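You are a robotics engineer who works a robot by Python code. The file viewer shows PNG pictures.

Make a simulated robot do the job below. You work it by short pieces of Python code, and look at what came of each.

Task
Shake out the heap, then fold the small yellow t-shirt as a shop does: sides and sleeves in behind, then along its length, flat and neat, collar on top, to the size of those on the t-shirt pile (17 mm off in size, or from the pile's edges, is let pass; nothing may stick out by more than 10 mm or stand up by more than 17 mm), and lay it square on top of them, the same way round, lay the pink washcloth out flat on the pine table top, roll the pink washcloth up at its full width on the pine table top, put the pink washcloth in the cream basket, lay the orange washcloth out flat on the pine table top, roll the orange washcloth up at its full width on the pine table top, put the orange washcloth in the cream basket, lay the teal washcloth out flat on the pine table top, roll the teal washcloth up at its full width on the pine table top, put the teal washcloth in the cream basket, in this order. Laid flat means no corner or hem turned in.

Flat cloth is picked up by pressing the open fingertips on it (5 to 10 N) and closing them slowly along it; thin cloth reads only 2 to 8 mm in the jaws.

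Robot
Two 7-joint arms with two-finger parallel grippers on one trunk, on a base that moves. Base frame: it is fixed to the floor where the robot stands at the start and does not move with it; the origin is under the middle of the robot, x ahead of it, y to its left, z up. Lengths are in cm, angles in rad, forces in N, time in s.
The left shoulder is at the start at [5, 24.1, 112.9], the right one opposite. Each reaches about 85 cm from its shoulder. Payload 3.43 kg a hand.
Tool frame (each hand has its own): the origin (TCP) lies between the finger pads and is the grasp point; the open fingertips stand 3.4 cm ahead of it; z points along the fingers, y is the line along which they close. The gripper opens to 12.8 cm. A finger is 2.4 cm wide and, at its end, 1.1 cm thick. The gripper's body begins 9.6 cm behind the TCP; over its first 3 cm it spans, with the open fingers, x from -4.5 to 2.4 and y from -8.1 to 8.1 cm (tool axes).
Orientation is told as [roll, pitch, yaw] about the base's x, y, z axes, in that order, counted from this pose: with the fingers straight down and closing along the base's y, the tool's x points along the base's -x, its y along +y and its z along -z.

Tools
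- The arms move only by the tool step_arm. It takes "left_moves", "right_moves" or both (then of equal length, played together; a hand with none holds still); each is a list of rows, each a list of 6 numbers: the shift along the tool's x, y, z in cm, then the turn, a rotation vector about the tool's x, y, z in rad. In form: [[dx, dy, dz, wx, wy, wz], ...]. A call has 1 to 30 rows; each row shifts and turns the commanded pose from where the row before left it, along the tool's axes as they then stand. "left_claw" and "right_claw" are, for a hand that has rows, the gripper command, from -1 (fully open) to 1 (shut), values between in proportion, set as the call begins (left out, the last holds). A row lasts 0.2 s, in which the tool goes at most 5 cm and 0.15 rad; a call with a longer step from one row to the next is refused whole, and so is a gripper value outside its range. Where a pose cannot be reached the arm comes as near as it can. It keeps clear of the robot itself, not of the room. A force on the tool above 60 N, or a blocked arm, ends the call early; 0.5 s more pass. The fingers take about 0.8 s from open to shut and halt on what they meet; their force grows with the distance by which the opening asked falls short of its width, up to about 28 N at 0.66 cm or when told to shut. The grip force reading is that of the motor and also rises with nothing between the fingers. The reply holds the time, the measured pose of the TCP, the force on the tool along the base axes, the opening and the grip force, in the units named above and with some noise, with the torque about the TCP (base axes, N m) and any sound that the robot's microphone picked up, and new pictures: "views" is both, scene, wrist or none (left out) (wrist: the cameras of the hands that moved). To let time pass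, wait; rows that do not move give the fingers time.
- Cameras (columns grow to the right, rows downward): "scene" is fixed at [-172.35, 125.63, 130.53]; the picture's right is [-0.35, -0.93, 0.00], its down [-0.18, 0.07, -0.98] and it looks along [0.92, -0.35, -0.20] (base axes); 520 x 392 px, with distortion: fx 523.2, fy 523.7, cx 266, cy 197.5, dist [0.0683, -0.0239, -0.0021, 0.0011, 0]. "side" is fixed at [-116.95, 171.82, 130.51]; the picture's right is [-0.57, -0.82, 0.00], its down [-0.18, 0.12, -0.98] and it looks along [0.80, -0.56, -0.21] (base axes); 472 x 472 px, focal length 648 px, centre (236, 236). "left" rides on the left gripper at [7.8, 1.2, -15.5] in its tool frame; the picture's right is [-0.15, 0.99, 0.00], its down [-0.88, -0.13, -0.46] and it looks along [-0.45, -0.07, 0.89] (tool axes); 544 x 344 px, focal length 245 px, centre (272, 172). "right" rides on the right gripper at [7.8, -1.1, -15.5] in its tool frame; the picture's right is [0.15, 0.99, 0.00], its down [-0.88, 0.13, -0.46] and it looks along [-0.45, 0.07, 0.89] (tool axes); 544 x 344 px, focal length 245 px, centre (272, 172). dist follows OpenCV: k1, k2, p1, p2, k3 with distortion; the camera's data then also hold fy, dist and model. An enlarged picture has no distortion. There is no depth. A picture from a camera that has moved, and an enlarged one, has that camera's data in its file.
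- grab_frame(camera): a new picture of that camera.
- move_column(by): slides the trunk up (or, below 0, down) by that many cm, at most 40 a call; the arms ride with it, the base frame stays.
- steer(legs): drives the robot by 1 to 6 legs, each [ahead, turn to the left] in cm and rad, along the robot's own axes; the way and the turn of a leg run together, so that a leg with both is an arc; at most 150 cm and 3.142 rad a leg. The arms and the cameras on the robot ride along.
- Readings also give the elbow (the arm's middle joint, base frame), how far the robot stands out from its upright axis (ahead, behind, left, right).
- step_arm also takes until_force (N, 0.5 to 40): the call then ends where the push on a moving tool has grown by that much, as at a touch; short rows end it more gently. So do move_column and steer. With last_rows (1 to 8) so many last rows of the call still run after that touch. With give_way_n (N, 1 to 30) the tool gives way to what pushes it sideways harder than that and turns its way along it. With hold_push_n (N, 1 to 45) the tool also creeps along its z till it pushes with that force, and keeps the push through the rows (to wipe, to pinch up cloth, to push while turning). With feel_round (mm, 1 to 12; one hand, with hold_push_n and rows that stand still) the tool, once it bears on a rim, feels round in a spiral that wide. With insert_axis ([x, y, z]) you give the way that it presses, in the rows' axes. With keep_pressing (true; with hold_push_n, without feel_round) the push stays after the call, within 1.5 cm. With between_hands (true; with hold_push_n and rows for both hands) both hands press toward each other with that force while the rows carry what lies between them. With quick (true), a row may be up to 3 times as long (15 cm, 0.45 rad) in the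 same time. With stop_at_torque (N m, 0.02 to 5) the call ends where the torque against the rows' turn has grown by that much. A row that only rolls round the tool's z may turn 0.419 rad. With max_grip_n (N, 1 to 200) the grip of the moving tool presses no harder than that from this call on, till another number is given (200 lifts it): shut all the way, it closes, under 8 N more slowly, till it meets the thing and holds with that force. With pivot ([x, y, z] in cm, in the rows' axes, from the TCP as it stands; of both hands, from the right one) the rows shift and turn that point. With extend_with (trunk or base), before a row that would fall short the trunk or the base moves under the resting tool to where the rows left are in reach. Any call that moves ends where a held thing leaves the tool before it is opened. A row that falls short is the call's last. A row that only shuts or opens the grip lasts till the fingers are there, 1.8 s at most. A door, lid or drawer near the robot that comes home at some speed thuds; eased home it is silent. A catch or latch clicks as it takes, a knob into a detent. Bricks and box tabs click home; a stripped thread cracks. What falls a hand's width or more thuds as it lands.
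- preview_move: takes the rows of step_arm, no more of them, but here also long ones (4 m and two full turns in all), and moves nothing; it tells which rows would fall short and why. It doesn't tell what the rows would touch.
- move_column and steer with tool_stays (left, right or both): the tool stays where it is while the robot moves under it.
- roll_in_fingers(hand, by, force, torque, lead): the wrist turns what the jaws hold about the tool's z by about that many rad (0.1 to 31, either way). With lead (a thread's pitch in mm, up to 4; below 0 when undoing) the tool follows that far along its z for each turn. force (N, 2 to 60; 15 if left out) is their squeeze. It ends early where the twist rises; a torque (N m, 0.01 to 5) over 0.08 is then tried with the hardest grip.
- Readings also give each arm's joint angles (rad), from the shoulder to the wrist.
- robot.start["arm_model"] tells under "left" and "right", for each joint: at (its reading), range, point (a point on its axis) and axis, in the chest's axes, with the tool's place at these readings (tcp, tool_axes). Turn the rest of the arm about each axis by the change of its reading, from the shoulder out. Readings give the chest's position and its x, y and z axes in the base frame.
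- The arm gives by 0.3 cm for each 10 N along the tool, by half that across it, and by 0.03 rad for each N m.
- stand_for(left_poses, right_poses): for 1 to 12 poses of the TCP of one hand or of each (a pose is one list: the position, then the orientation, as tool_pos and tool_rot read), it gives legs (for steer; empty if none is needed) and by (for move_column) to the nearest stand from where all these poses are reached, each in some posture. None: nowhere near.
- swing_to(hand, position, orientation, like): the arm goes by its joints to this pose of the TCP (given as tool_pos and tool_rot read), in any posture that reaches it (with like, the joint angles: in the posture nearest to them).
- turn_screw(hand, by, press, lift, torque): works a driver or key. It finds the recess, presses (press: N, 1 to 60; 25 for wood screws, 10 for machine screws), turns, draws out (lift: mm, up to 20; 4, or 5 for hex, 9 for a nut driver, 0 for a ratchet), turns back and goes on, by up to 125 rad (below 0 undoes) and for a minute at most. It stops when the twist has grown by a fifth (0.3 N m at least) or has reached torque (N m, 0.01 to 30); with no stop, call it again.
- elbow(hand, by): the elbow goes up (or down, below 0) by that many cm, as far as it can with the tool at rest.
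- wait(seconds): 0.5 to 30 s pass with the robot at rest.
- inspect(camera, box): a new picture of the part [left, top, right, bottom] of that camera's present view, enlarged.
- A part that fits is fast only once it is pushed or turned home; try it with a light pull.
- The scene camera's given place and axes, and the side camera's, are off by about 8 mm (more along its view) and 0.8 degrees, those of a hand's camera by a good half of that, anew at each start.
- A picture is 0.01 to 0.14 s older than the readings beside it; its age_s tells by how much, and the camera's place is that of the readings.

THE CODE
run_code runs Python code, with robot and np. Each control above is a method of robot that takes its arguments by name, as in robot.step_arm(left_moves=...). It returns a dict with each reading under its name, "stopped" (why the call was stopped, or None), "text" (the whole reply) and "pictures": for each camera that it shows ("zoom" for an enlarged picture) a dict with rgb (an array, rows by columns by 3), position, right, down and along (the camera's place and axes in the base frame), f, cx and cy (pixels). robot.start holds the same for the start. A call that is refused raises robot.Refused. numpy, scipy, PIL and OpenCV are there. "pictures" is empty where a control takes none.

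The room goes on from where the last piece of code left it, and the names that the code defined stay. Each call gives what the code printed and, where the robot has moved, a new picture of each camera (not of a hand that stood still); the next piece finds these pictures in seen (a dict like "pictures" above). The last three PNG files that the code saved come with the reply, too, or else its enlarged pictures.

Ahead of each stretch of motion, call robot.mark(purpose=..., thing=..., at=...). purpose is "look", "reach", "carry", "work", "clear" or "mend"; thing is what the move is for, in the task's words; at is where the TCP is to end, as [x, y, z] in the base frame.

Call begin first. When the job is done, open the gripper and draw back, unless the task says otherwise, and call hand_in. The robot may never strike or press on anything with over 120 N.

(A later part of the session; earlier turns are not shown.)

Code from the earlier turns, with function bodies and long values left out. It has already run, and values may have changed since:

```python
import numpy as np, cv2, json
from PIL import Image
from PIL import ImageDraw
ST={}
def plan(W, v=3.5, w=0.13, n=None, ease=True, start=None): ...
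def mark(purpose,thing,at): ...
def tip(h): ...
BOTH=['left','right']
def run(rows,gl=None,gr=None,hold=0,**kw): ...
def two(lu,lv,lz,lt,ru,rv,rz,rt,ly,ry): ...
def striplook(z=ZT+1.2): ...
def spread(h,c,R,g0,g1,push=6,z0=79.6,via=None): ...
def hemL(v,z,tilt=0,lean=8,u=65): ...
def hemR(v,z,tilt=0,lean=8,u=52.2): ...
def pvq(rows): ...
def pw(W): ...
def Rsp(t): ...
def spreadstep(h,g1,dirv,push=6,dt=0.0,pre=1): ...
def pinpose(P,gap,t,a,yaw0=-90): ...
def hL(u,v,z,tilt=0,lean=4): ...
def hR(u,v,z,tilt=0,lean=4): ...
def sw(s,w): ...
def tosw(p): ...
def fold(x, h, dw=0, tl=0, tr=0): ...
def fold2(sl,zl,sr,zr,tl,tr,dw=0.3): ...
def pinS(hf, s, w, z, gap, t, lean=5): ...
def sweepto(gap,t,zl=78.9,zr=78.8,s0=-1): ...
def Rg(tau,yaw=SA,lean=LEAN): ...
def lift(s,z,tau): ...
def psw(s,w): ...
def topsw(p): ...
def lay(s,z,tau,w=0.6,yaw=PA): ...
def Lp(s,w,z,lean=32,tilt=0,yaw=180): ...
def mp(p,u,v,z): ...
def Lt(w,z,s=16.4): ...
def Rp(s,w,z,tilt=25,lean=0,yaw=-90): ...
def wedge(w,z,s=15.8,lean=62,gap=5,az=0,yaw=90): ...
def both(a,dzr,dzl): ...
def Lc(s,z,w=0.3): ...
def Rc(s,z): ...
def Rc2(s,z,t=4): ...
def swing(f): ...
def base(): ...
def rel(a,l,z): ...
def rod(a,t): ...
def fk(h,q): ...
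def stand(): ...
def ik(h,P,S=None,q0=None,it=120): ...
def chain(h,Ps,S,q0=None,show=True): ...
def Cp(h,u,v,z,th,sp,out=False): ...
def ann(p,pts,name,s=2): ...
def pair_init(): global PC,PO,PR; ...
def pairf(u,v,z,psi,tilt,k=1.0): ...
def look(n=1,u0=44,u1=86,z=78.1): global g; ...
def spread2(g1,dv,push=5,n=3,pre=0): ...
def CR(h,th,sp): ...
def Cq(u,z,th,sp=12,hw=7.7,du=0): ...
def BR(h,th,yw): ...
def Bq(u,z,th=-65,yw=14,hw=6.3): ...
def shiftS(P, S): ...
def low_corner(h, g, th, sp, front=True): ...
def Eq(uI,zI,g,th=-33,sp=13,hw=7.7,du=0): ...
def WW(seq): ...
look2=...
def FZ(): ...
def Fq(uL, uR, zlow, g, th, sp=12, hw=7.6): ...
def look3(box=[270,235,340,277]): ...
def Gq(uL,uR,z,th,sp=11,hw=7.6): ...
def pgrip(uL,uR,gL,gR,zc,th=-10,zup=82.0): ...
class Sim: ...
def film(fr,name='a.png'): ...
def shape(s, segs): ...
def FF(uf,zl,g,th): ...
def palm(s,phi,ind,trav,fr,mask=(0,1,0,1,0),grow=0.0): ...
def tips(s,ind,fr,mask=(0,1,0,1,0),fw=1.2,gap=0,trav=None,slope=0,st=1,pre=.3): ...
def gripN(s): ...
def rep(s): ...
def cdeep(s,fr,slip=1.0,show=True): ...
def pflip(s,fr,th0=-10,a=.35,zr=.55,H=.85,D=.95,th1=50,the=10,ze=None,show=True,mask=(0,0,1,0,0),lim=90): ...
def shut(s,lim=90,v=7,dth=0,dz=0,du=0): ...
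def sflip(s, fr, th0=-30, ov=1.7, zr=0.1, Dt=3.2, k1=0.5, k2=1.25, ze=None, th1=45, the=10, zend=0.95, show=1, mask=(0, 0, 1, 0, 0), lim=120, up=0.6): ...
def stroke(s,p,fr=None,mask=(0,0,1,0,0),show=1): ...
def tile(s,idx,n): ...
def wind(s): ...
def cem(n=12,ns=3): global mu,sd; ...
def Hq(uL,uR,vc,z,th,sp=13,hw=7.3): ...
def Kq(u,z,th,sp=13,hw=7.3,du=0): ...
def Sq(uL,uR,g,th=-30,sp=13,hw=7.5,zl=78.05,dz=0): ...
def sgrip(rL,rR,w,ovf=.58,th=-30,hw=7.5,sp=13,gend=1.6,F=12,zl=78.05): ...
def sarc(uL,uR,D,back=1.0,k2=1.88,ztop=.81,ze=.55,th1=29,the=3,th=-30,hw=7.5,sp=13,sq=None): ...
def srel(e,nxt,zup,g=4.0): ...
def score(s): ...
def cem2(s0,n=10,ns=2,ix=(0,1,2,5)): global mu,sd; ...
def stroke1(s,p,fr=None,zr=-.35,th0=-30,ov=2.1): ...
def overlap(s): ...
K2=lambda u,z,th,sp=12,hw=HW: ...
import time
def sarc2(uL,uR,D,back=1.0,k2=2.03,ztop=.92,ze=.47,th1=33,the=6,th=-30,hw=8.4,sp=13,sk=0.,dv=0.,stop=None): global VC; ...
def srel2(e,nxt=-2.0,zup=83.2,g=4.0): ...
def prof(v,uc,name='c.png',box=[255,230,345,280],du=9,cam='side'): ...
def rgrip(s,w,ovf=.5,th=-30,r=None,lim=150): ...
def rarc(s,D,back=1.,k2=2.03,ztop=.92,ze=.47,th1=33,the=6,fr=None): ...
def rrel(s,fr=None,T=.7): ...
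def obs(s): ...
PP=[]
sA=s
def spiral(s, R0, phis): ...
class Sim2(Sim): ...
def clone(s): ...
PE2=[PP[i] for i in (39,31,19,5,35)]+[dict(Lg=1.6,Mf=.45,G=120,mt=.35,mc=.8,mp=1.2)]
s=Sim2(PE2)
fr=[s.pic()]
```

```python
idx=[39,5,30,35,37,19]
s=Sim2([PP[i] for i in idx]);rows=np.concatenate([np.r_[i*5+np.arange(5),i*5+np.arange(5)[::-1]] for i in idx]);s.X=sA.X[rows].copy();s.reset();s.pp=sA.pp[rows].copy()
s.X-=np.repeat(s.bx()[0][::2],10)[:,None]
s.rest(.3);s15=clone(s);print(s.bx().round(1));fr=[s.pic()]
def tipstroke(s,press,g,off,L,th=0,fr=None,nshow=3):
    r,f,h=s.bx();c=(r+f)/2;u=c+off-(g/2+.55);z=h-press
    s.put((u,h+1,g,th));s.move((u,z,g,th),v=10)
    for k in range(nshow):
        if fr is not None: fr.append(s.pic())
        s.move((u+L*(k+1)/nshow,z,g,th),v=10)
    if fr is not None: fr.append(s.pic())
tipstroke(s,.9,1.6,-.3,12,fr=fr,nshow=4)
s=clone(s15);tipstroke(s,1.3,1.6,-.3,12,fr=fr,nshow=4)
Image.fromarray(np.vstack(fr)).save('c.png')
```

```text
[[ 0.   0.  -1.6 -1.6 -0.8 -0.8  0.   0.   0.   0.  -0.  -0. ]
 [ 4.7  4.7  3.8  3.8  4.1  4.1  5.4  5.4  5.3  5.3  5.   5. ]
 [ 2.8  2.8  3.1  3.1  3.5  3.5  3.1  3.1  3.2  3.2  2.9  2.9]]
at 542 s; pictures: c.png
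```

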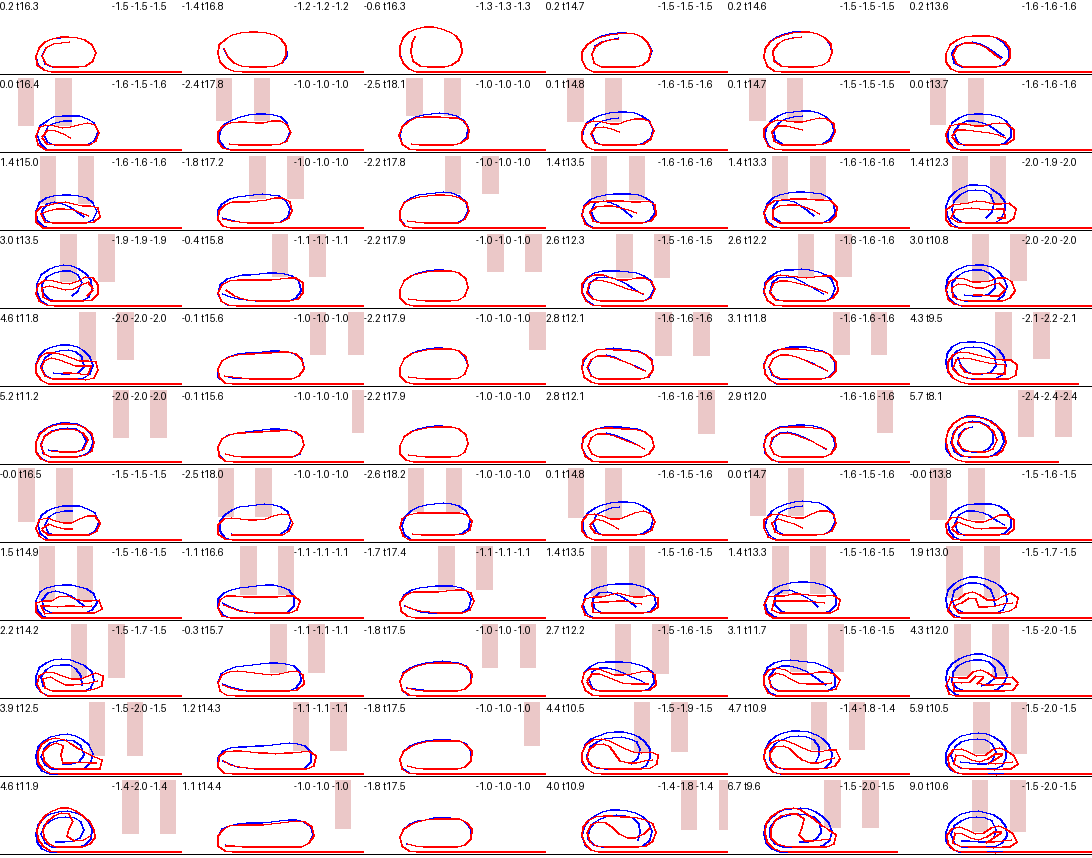

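```python
def gN(s):
    rows=np.nonzero(np.tile(s.mask,s.B))[0];o=[]
    for (c,y),sg in zip(s.fing(s.f),(1,-1)):
        p=(s.X[rows]-c[rows])*y[rows].conj();r=p-(np.clip(p.real,-s.fw/2+.15,s.fw/2-.15)+1j*np.clip(p.imag,.15,13));d=np.abs(r)+1e-9
        o.append((np.maximum(.15+s.t/2-d,0)*sg*r.real/d).sum(1)*2000*s.l)
    return np.minimum(*o)
def shut2(s,hand=None,lim=150,v=10,dz=0,du=0):
    D=np.broadcast_to(np.stack(np.broadcast_arrays(du,dz,-1.,0),-1),(2*s.B,4)).copy()
    if hand is not None: D[1-hand::2]=0
    for i in range(5000):
        if i%4==0: act=(gN(s)<lim)&(s.f[:,2]>.3)&(D[:,2]!=0)
        if not act.any() and i>20: break
        s.step(s.f+act[:,None]*D*v*s.dt)
def pre2(s,hand=None,ov=2.5,th=-30,zl=.05):
    r=s.bx()[0];t=np.radians(-th);g=(ov+1)/np.cos(t)+0*r;cu=r+ov-(ov+1)/2;cz=zl+(g/2+1.1)*np.sin(t)
    s.put((cu-.3,cz+2.8,g,th),hand);s.move((cu,cz,g,th),v=14,hand=hand)
def rel2(s,hand=None):
    u,z,g,th=s.f.T.copy();s.move((u+.9,z+.2,g+1.8,th/2),(u+.9,z+2.8,g+1.8,-4),v=10,hand=hand);s.put((0,20,0,0),hand);s.rest(.3)
def arc2(s,D,back=0.,k2=2.03,ztop=.92,ze=.5,th1=33,the=6,fr=None):
    u,z,g,th=s.f.T.copy();a=u-back;k1=.58
    s.move((a+.03*D,z+.45*(ztop*D-z),g,th+14),(a+.2*D,z+.8*(ztop*D-z),g,(th+th1)/2+5),(a+k1*D,ztop*D,g,th1),v=11)
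    s.move((a+(k1+.62*(k2-k1))*D,(.7*ztop+.3*ze)*D,g,.7*th1+.3*the),(a+k2*D,ze*D,g,the),v=11)
idx=[39,35,37,19,31,38]
s=Sim2([PP[i] for i in idx]);rows=np.concatenate([np.r_[i*5+np.arange(5),i*5+np.arange(5)[::-1]] for i in [39,35,37,35,37,35]]);s.X=sA.X[rows].copy();s.reset();s.pp=sA.pp[rows].copy()
s.X-=np.repeat(s.bx()[0][::2],10)[:,None];s.rest(.2);s15=clone(s)
t0=time.time();fr=[s.pic()];pre2(s);shut2(s,dz=-.21)
for k in range(3):
    arc2(s,4.1,back=.5,ze=.52);fr.append(s.pic())
    rel2(s,1);fr.append(s.pic());pre2(s,1);rel2(s,0);fr.append(s.pic());pre2(s,0);shut2(s,dz=-.21);fr.append(s.pic())
Image.fromarray(np.vstack(fr)).save('c.png');print(time.time()-t0)
```

```text
29.996212005615234
at 542 s; pictures: c.png
```

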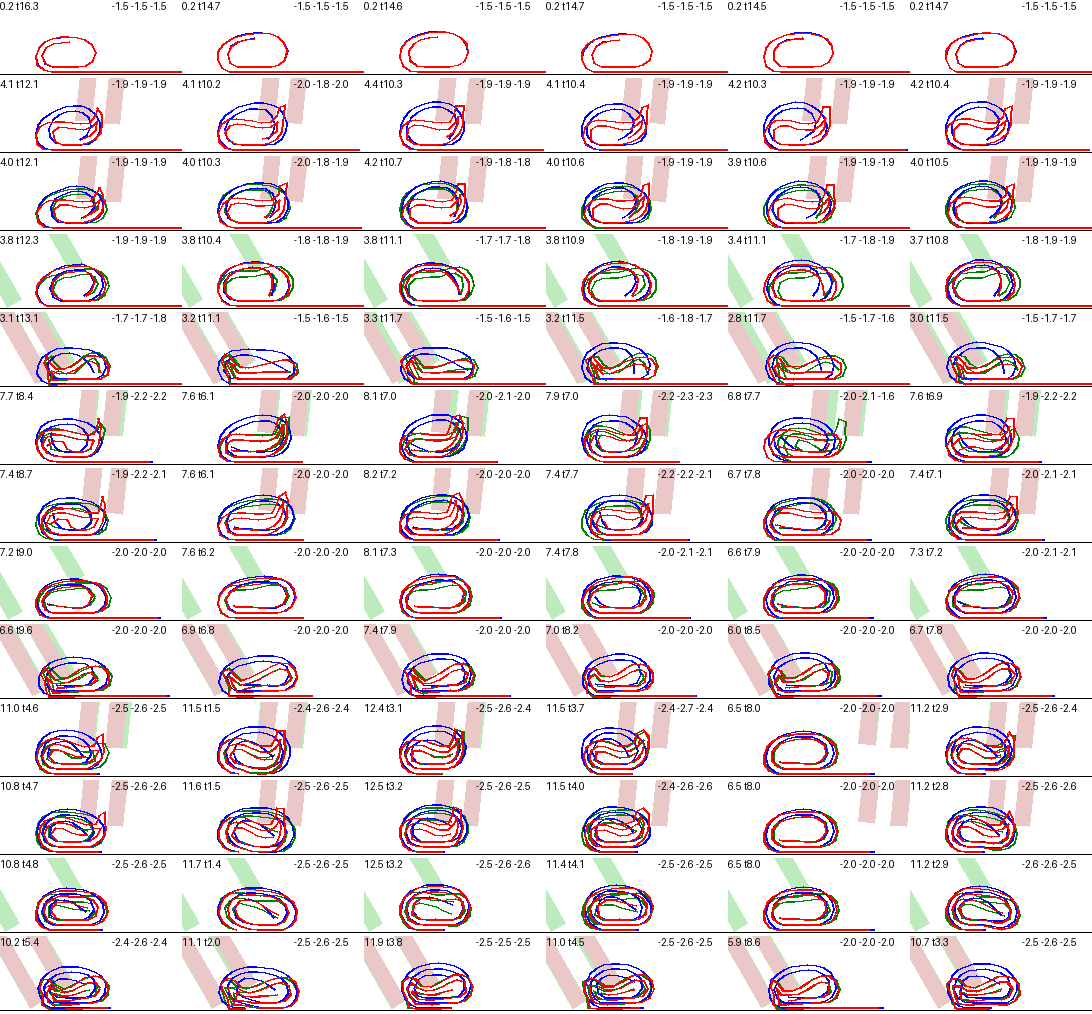

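```python
VC=17.4
def sgrip2(rL,rR,ov=2.6,th=-30,hw=8.4,sp=13,zl=78.05,hs=BOTH,via=None):
    g=(ov+1)/np.cos(np.radians(th));uL,uR=[r+ov-(ov+1)/2 for r in (rL,rR)]
    W=(via or [])+[Sq(uL-.3,uR-.3,g,th,sp,hw,zl,1.8),Sq(uL,uR,g,th,sp,hw,zl)]
    rows=plan(WW([{h:w[h] for h in hs} for w in W]),v=1.7,w=0.145);assert pvq(rows)=='OK',pvq(rows)
    run(rows,max_grip_n=200,**{'g'+h[0]:g for h in hs});return uL,uR,g
def sclose(uL,uR,g,th=-30,hw=8.4,sp=13,gend=1.9,F=12,zl=78.05):
    n=max(2,int(np.ceil((g-gend)/1.25)));f=[FZ()]
    for gg in np.linspace(g,gend,n+1)[1:]:
        run(plan(WW([Sq(uL,uR,gg,th,sp,hw,zl+.05)]),n=2,ease=False),gl=gg,gr=gg);f.append(FZ())
    run(plan(WW([Sq(uL,uR,max(gend-.7,.8),th,sp,hw,zl+.08)]),n=2,ease=False),gl=0,gr=0,hold=1,max_grip_n=F);f.append(FZ())
    print('grip',f,[ST[h+'_finger_gap'] for h in BOTH])
mark('mend','pink washcloth',[58.0,25.8,80.2])
uL,uR,g_=sgrip2(51.8,51.4,2.65,via=[K2(52.5,83.6,-28,13,8.4)])
sclose(uL,uR,g_)
look3([255,230,345,280])
```

```text
grip [[1.7, 0.4], [0.5, 1.9], [2.0, 1.3], [3.4, 2.6]] [0.86, 0.76]
at 547 s; pictures: scene, right, left, side, a.png, b.png
```

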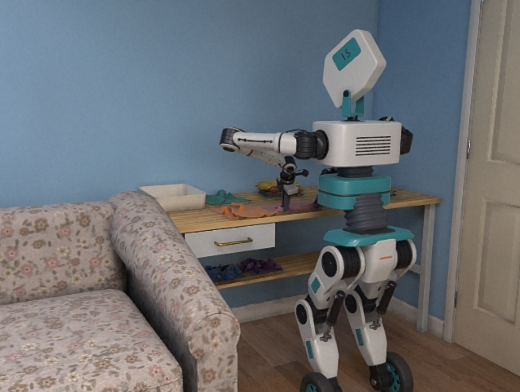

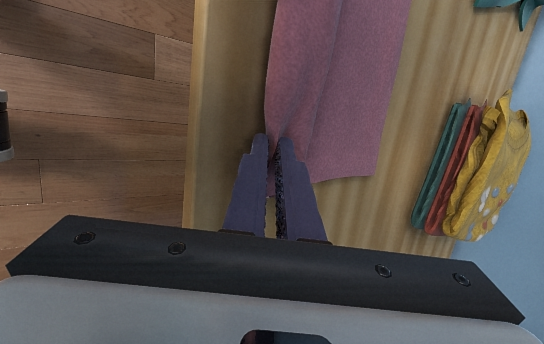

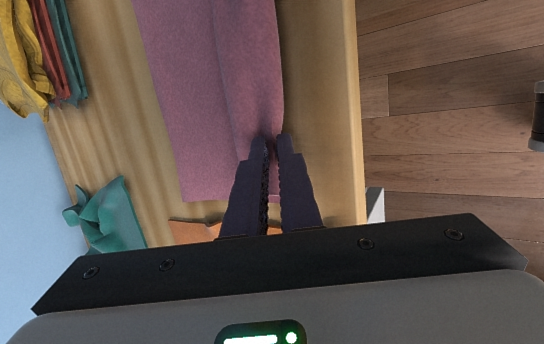

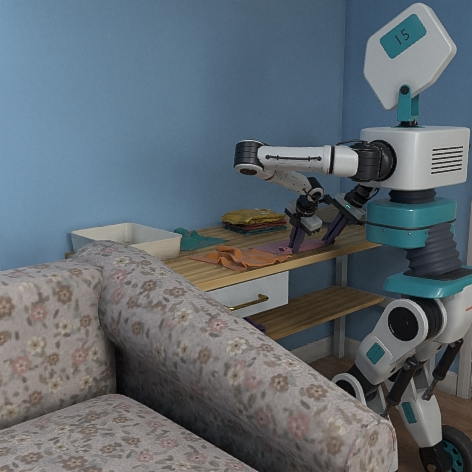

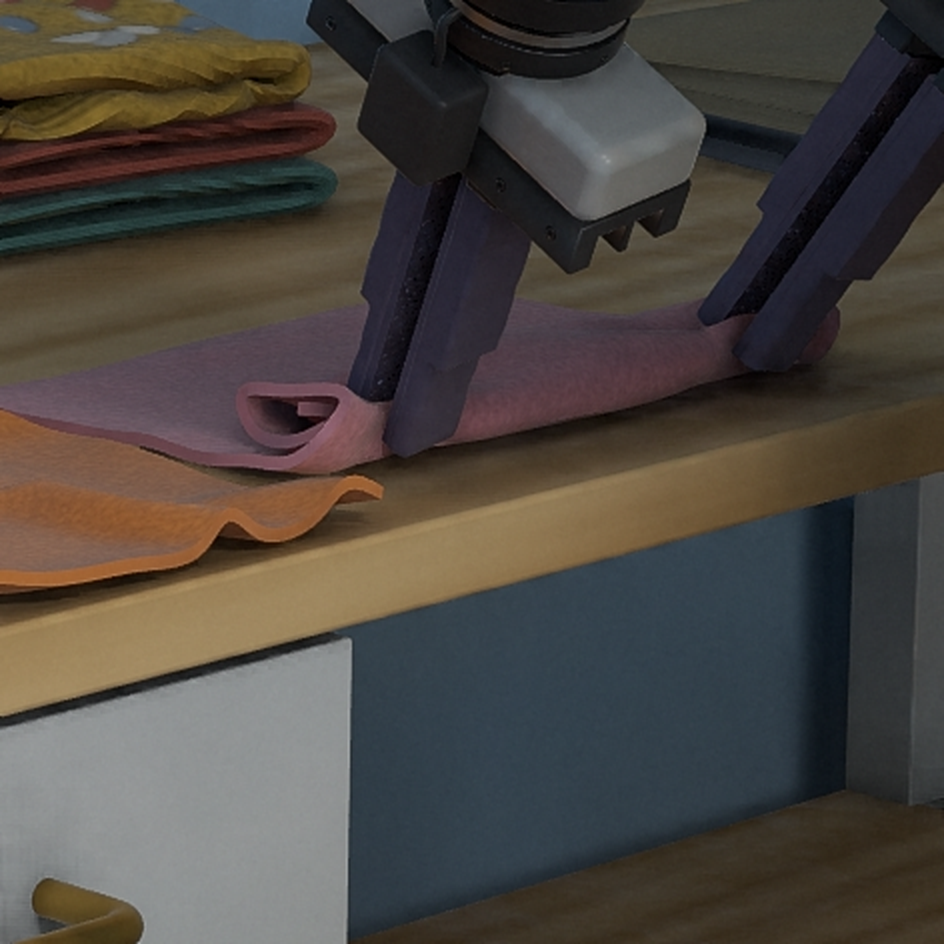

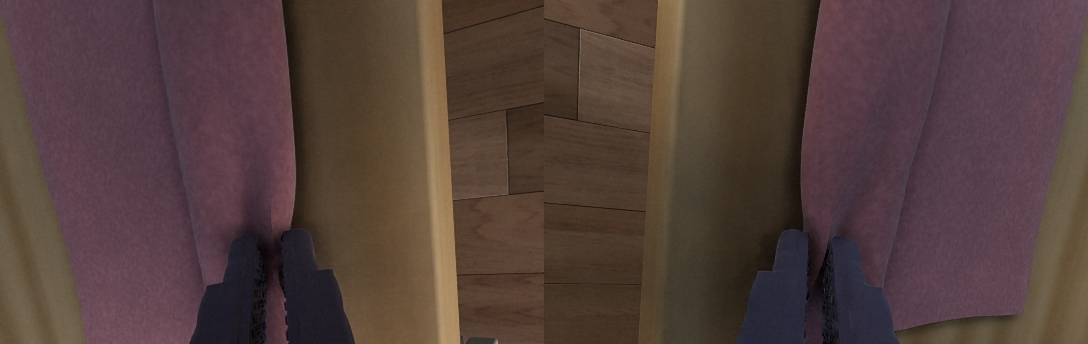

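```python
e=sarc2(uL,uR,4.1,back=2.0,k2=2.05,ze=.52,sk=.8,dv=.35);print(e)
def rel1(h,e,zup=83.6,nxt=-2.6,gn=4.2):
    uL,uR,_,z,the,sp,hw=e;g0=ST[h+'_finger_gap'];k='g'+h[0];H=lambda *a:{h:Hq(*a)[h]}
    run(plan(WW([H(uL+.9,uR+.9,VC,z+.2,the/2,sp,hw)]),n=2,ease=False),max_grip_n=200,**{k:g0+1.7})
    run(plan(WW([H(uL+1.0,uR+1.0,VC,zup-.8,-5,sp,hw)]),n=2,ease=False))
    rows=plan(WW([H(uL+nxt,uR+nxt,VC,zup,-26,sp,hw)]),v=1.8,w=0.145);assert pvq(rows)=='OK',pvq(rows);run(rows,**{k:gn})
mark('work','pink washcloth',[55,9.3,83.6])
rel1('right',e)
look2(48,68,79.6,[255,230,345,280])
```

```text
arc 16 [4.0, 2.9] [0.53, 0.55]
[58.629999999999995, 59.029999999999994, 17.75, 80.212, 6, 13, 8.4]
at 554 s; pictures: scene, right, left, side, a.png, b.png
```

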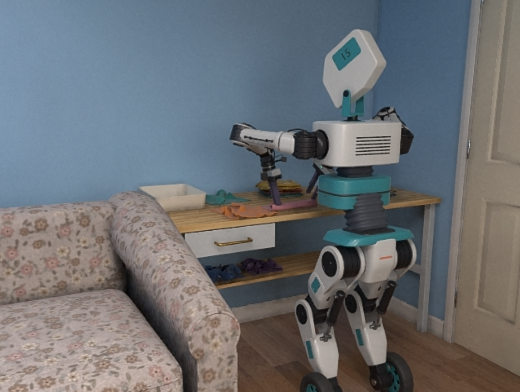

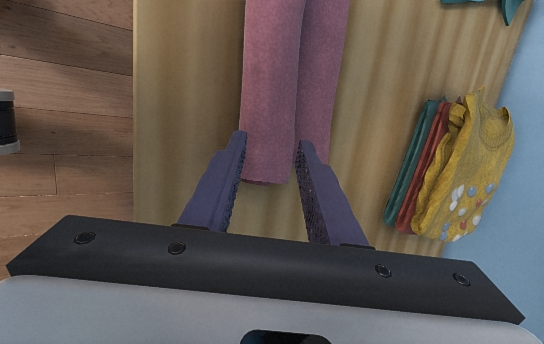

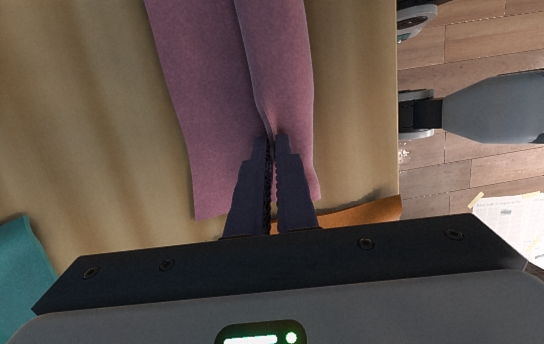

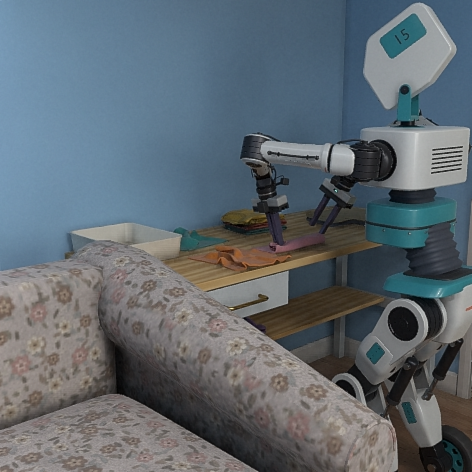

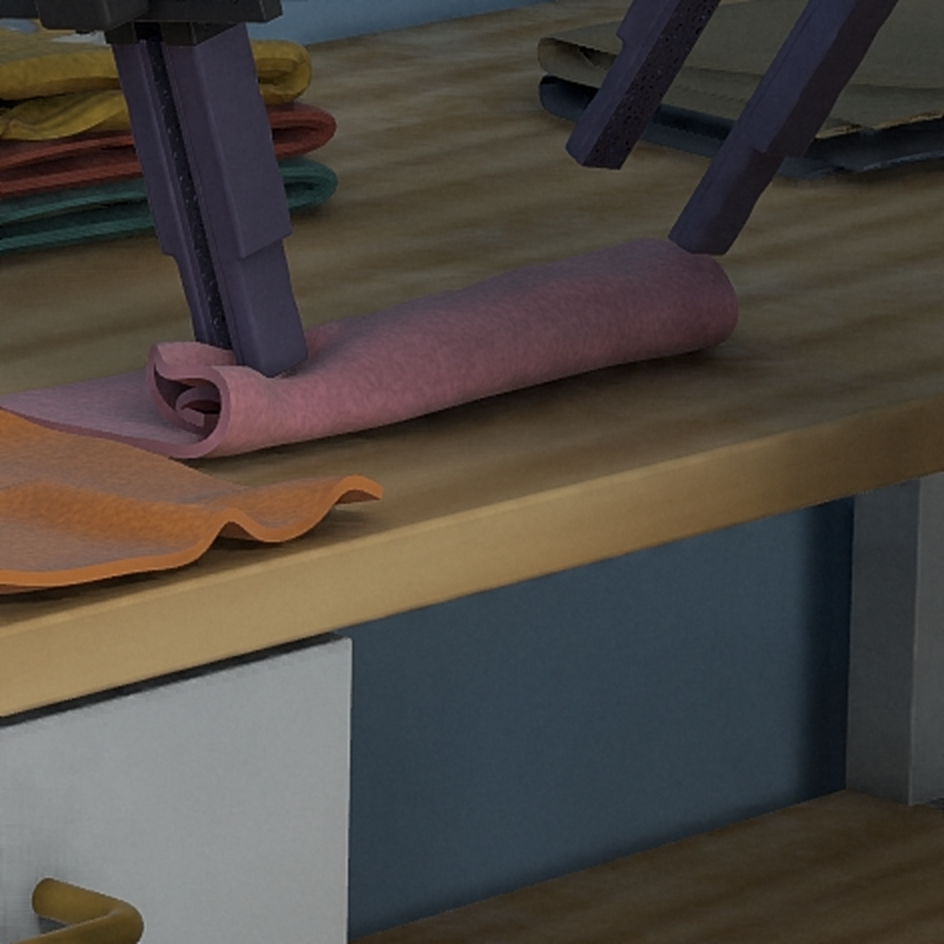

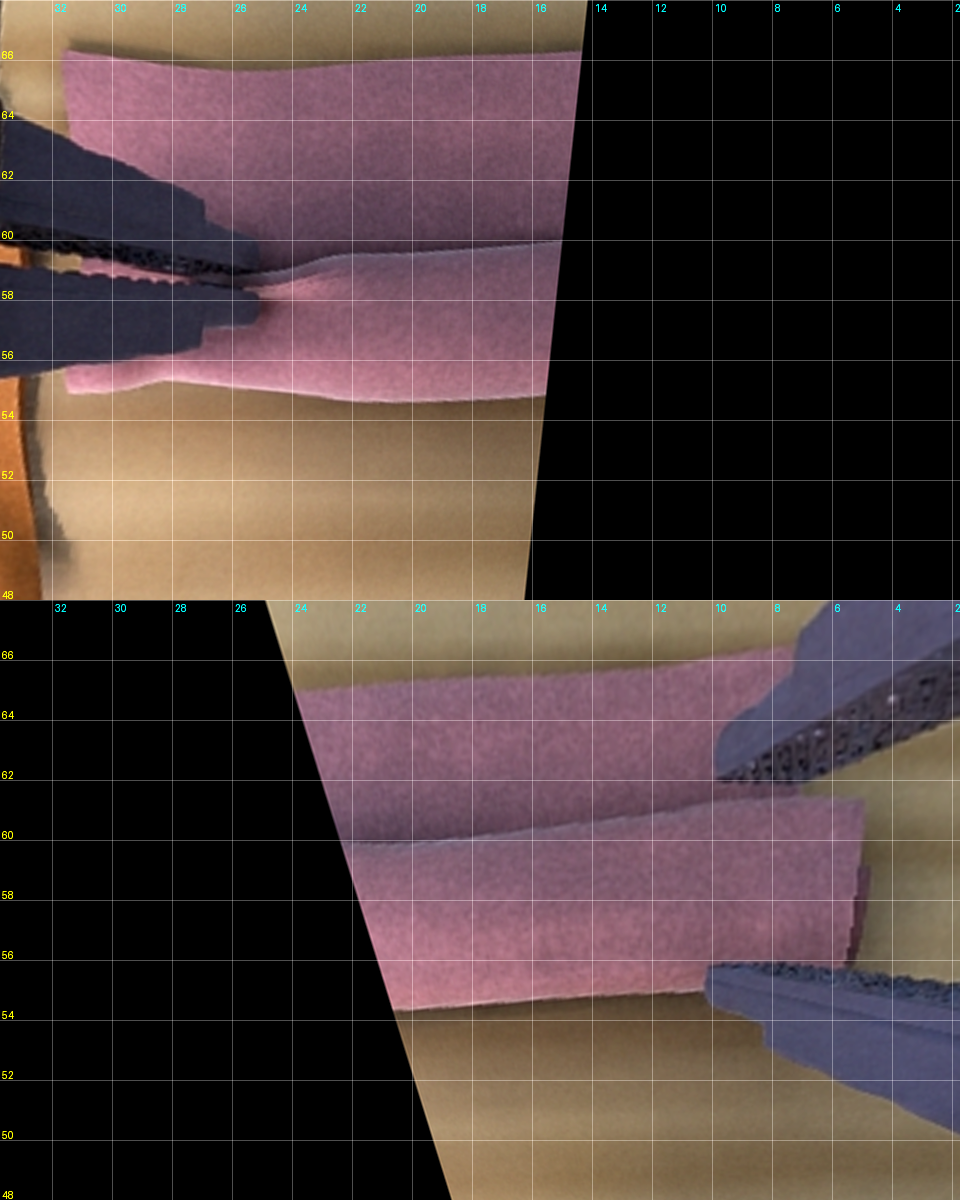

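```python
mark('work','pink washcloth',[56,9.3,79.7])
_,uR,g_=sgrip2(55.0,55.1,2.65,hs=['right'])
mark('work','pink washcloth',[56,26.1,83.6])
rel1('left',e)
look2(48,68,79.6,[255,230,345,280])
```

```text
at 558 s; pictures: scene, right, left, side, a.png, b.png
```

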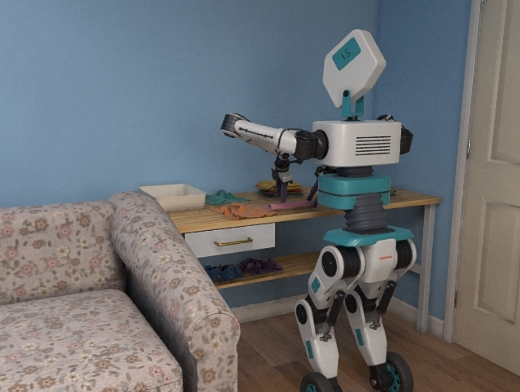

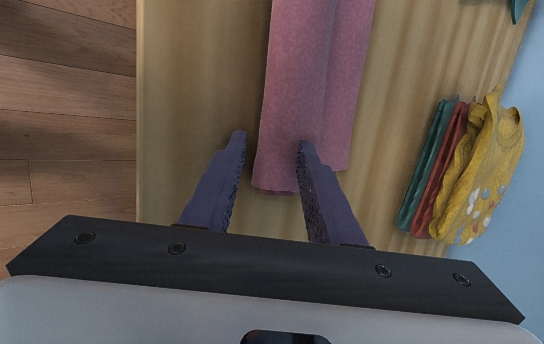

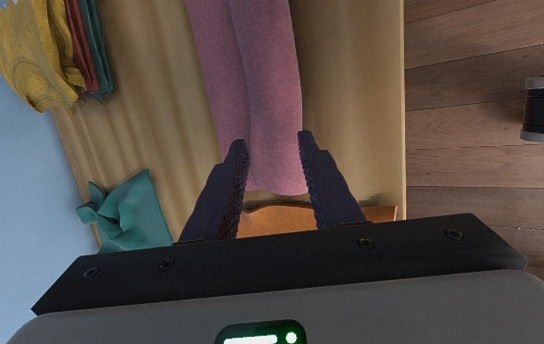

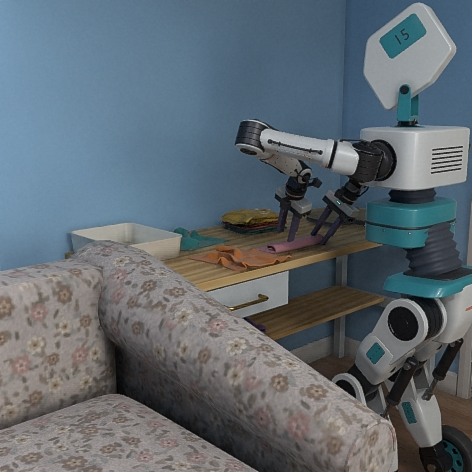

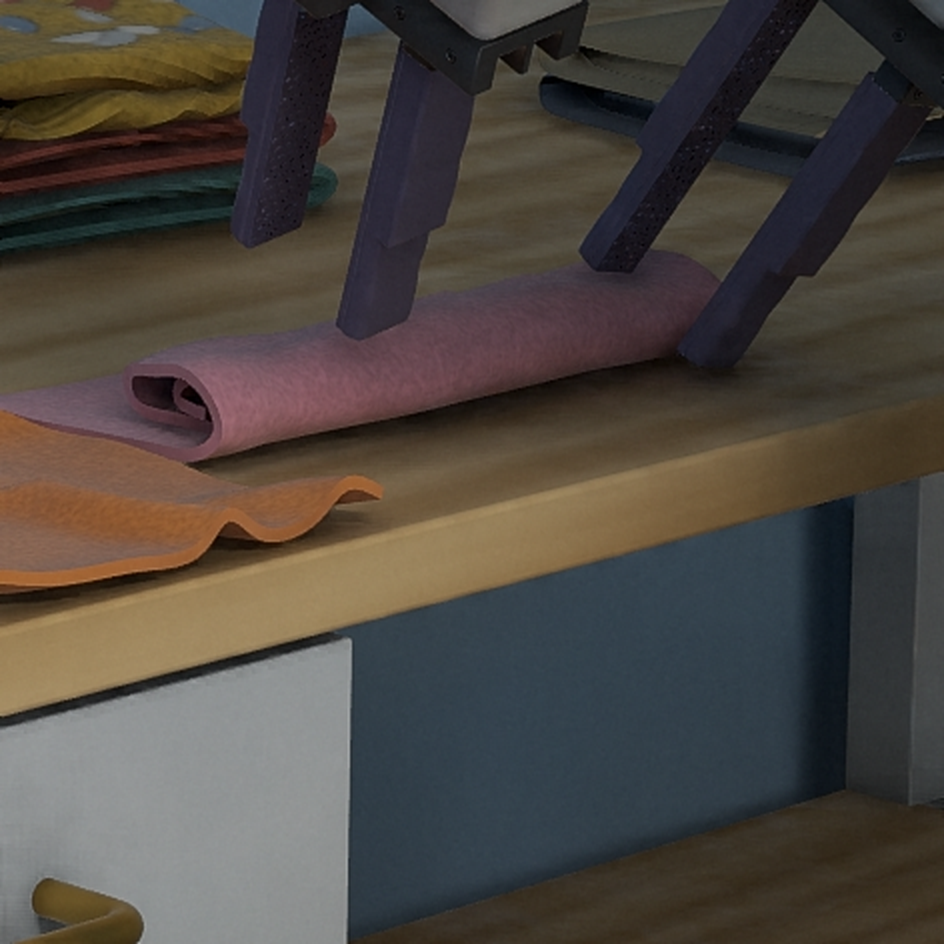

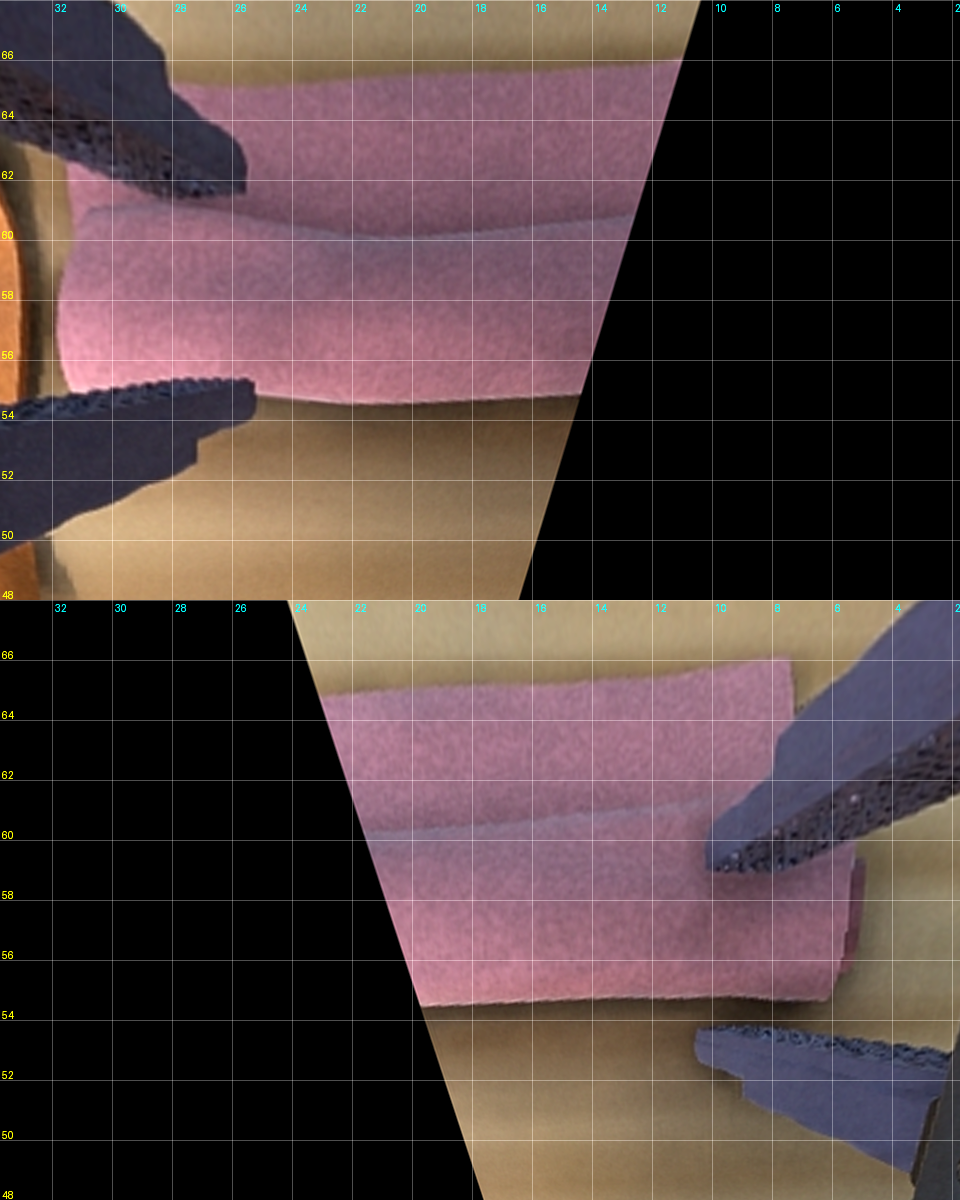

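```python
mark('work','pink washcloth',[62,26.4,80.3])
uL,_,g_=sgrip2(55.3,55.1,2.65,hs=['left'])
sclose(uL,uR,g_,F=16)
look3([255,230,345,280])
```

```text
grip [[-0.1, 0.3], [0.1, 1.6], [1.7, 3.0], [4.0, 5.8]] [1.26, 1.15]
at 563 s; pictures: scene, right, left, side, a.png, b.png
```

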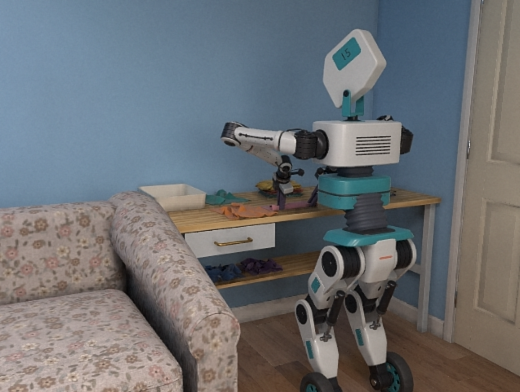

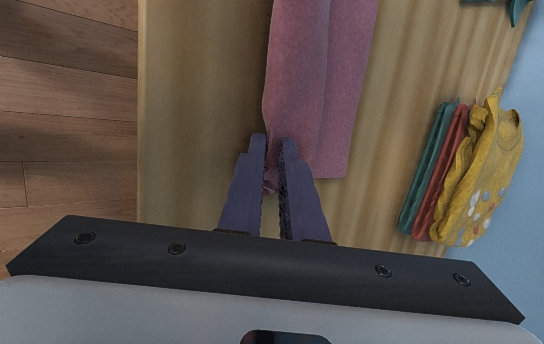

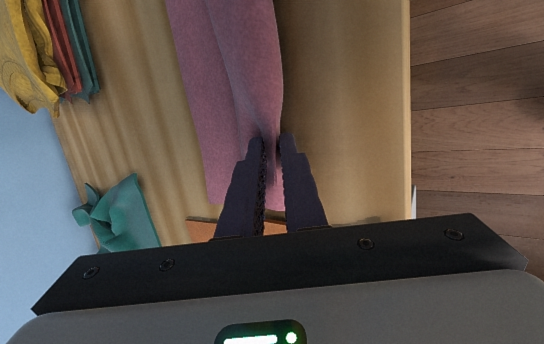

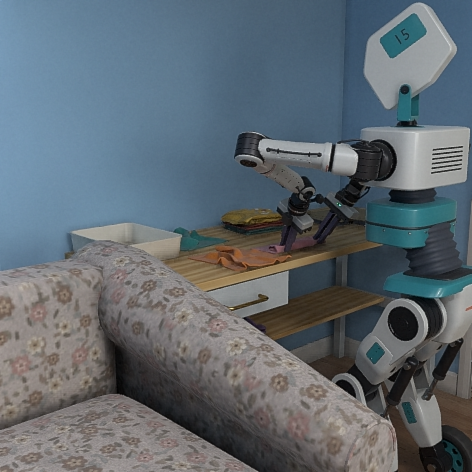

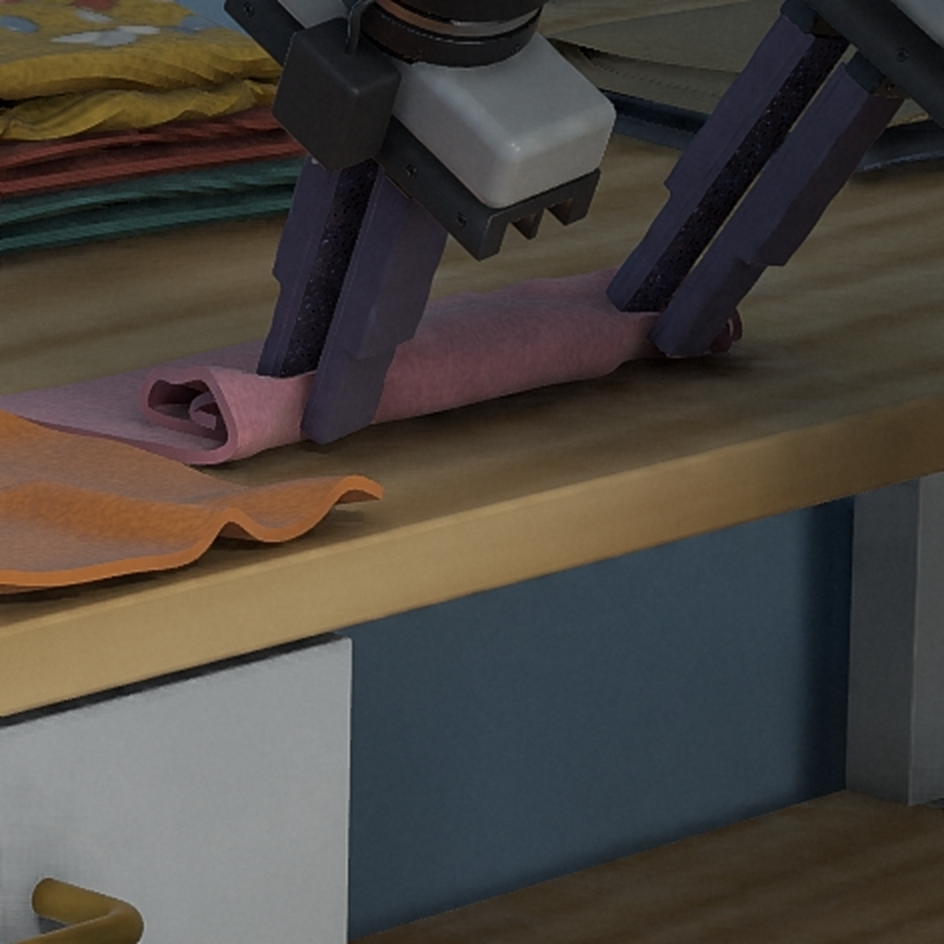

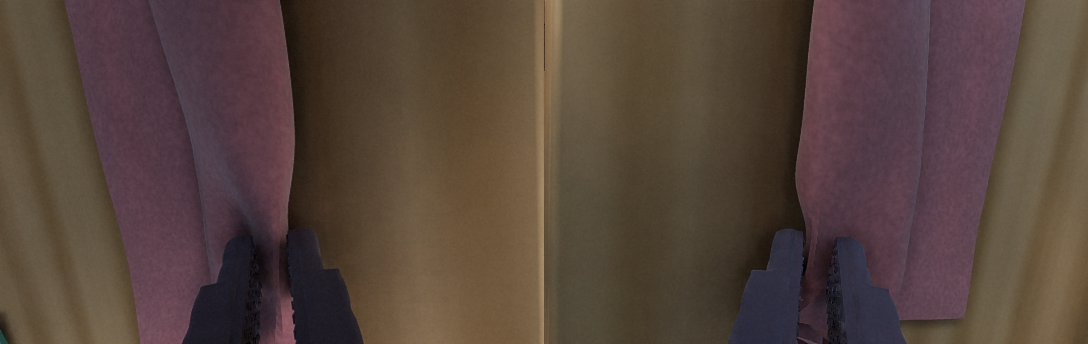

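```python
e=sarc2(uL,uR,4.2,back=3.0,k2=2.05,ze=.53,sk=.7,dv=.4);print(e)
mark('work','pink washcloth',[59,9.7,83.9])
rel1('right',e,zup=83.9)
look2(48,68,79.6,[255,230,345,280])
```

```text
arc 16 [7.2, 6.2] [0.97, 0.82]
[61.38499999999999, 61.885, 18.15, 80.306, 6, 13, 8.4]
at 571 s; pictures: scene, right, left, side, a.png, b.png
```

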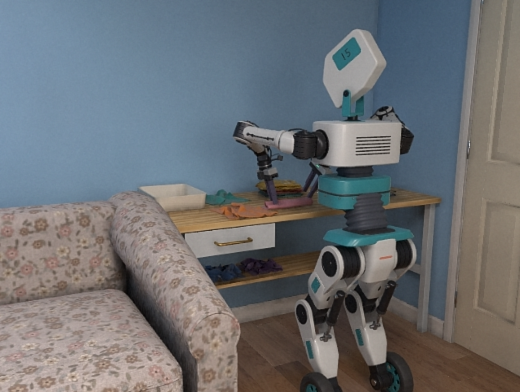

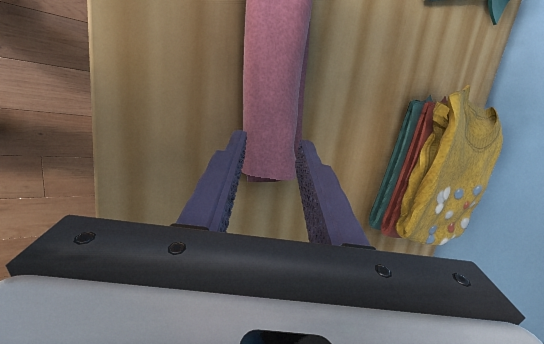

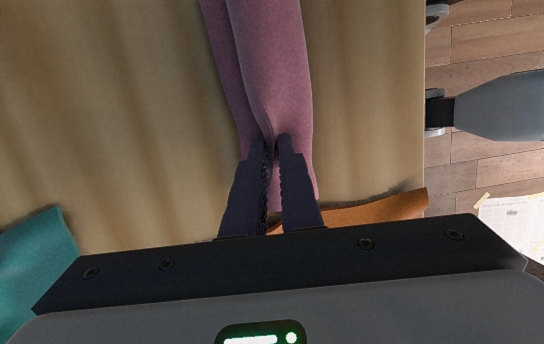

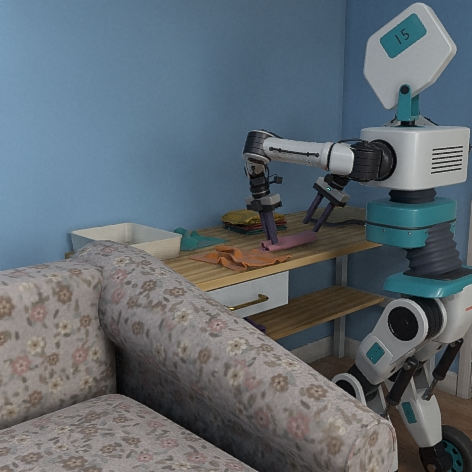

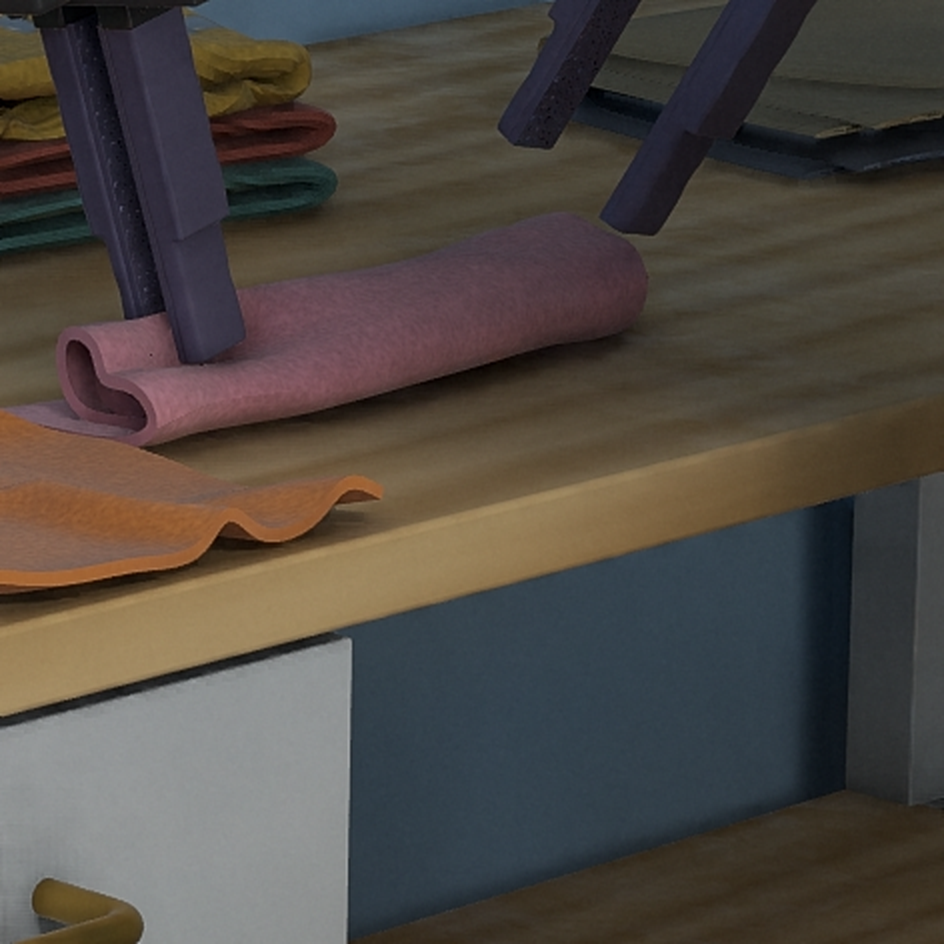

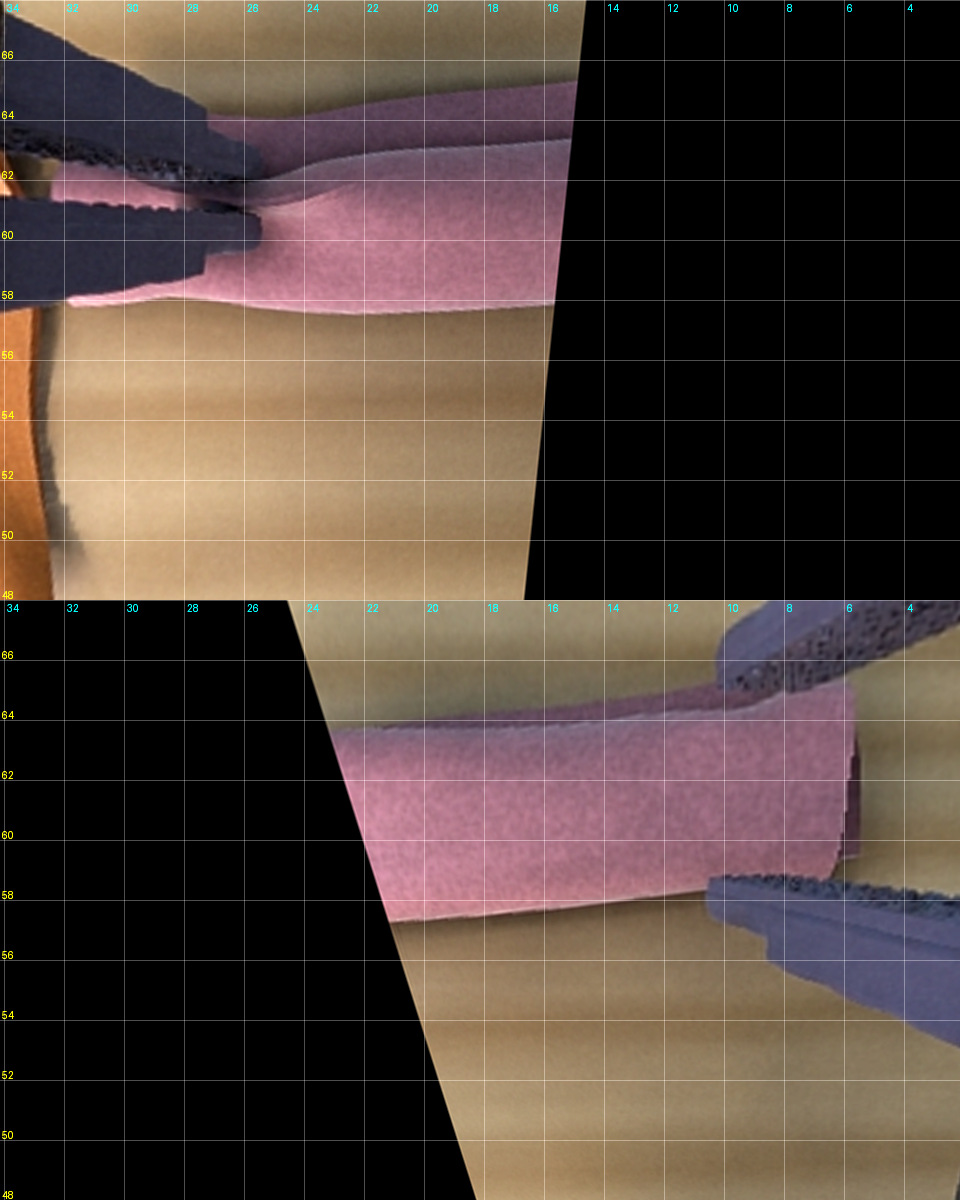

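```python
mark('work','pink washcloth',[59.5,9.7,79.7])
_,uR,g_=sgrip2(58.0,58.7,2.65,hs=['right'])
mark('work','pink washcloth',[59,26.5,79.7])
rel1('left',e,zup=83.9)
look2(48,68,79.6,[255,230,345,280])
```

```text
at 576 s; pictures: scene, right, left, side, a.png, b.png
```

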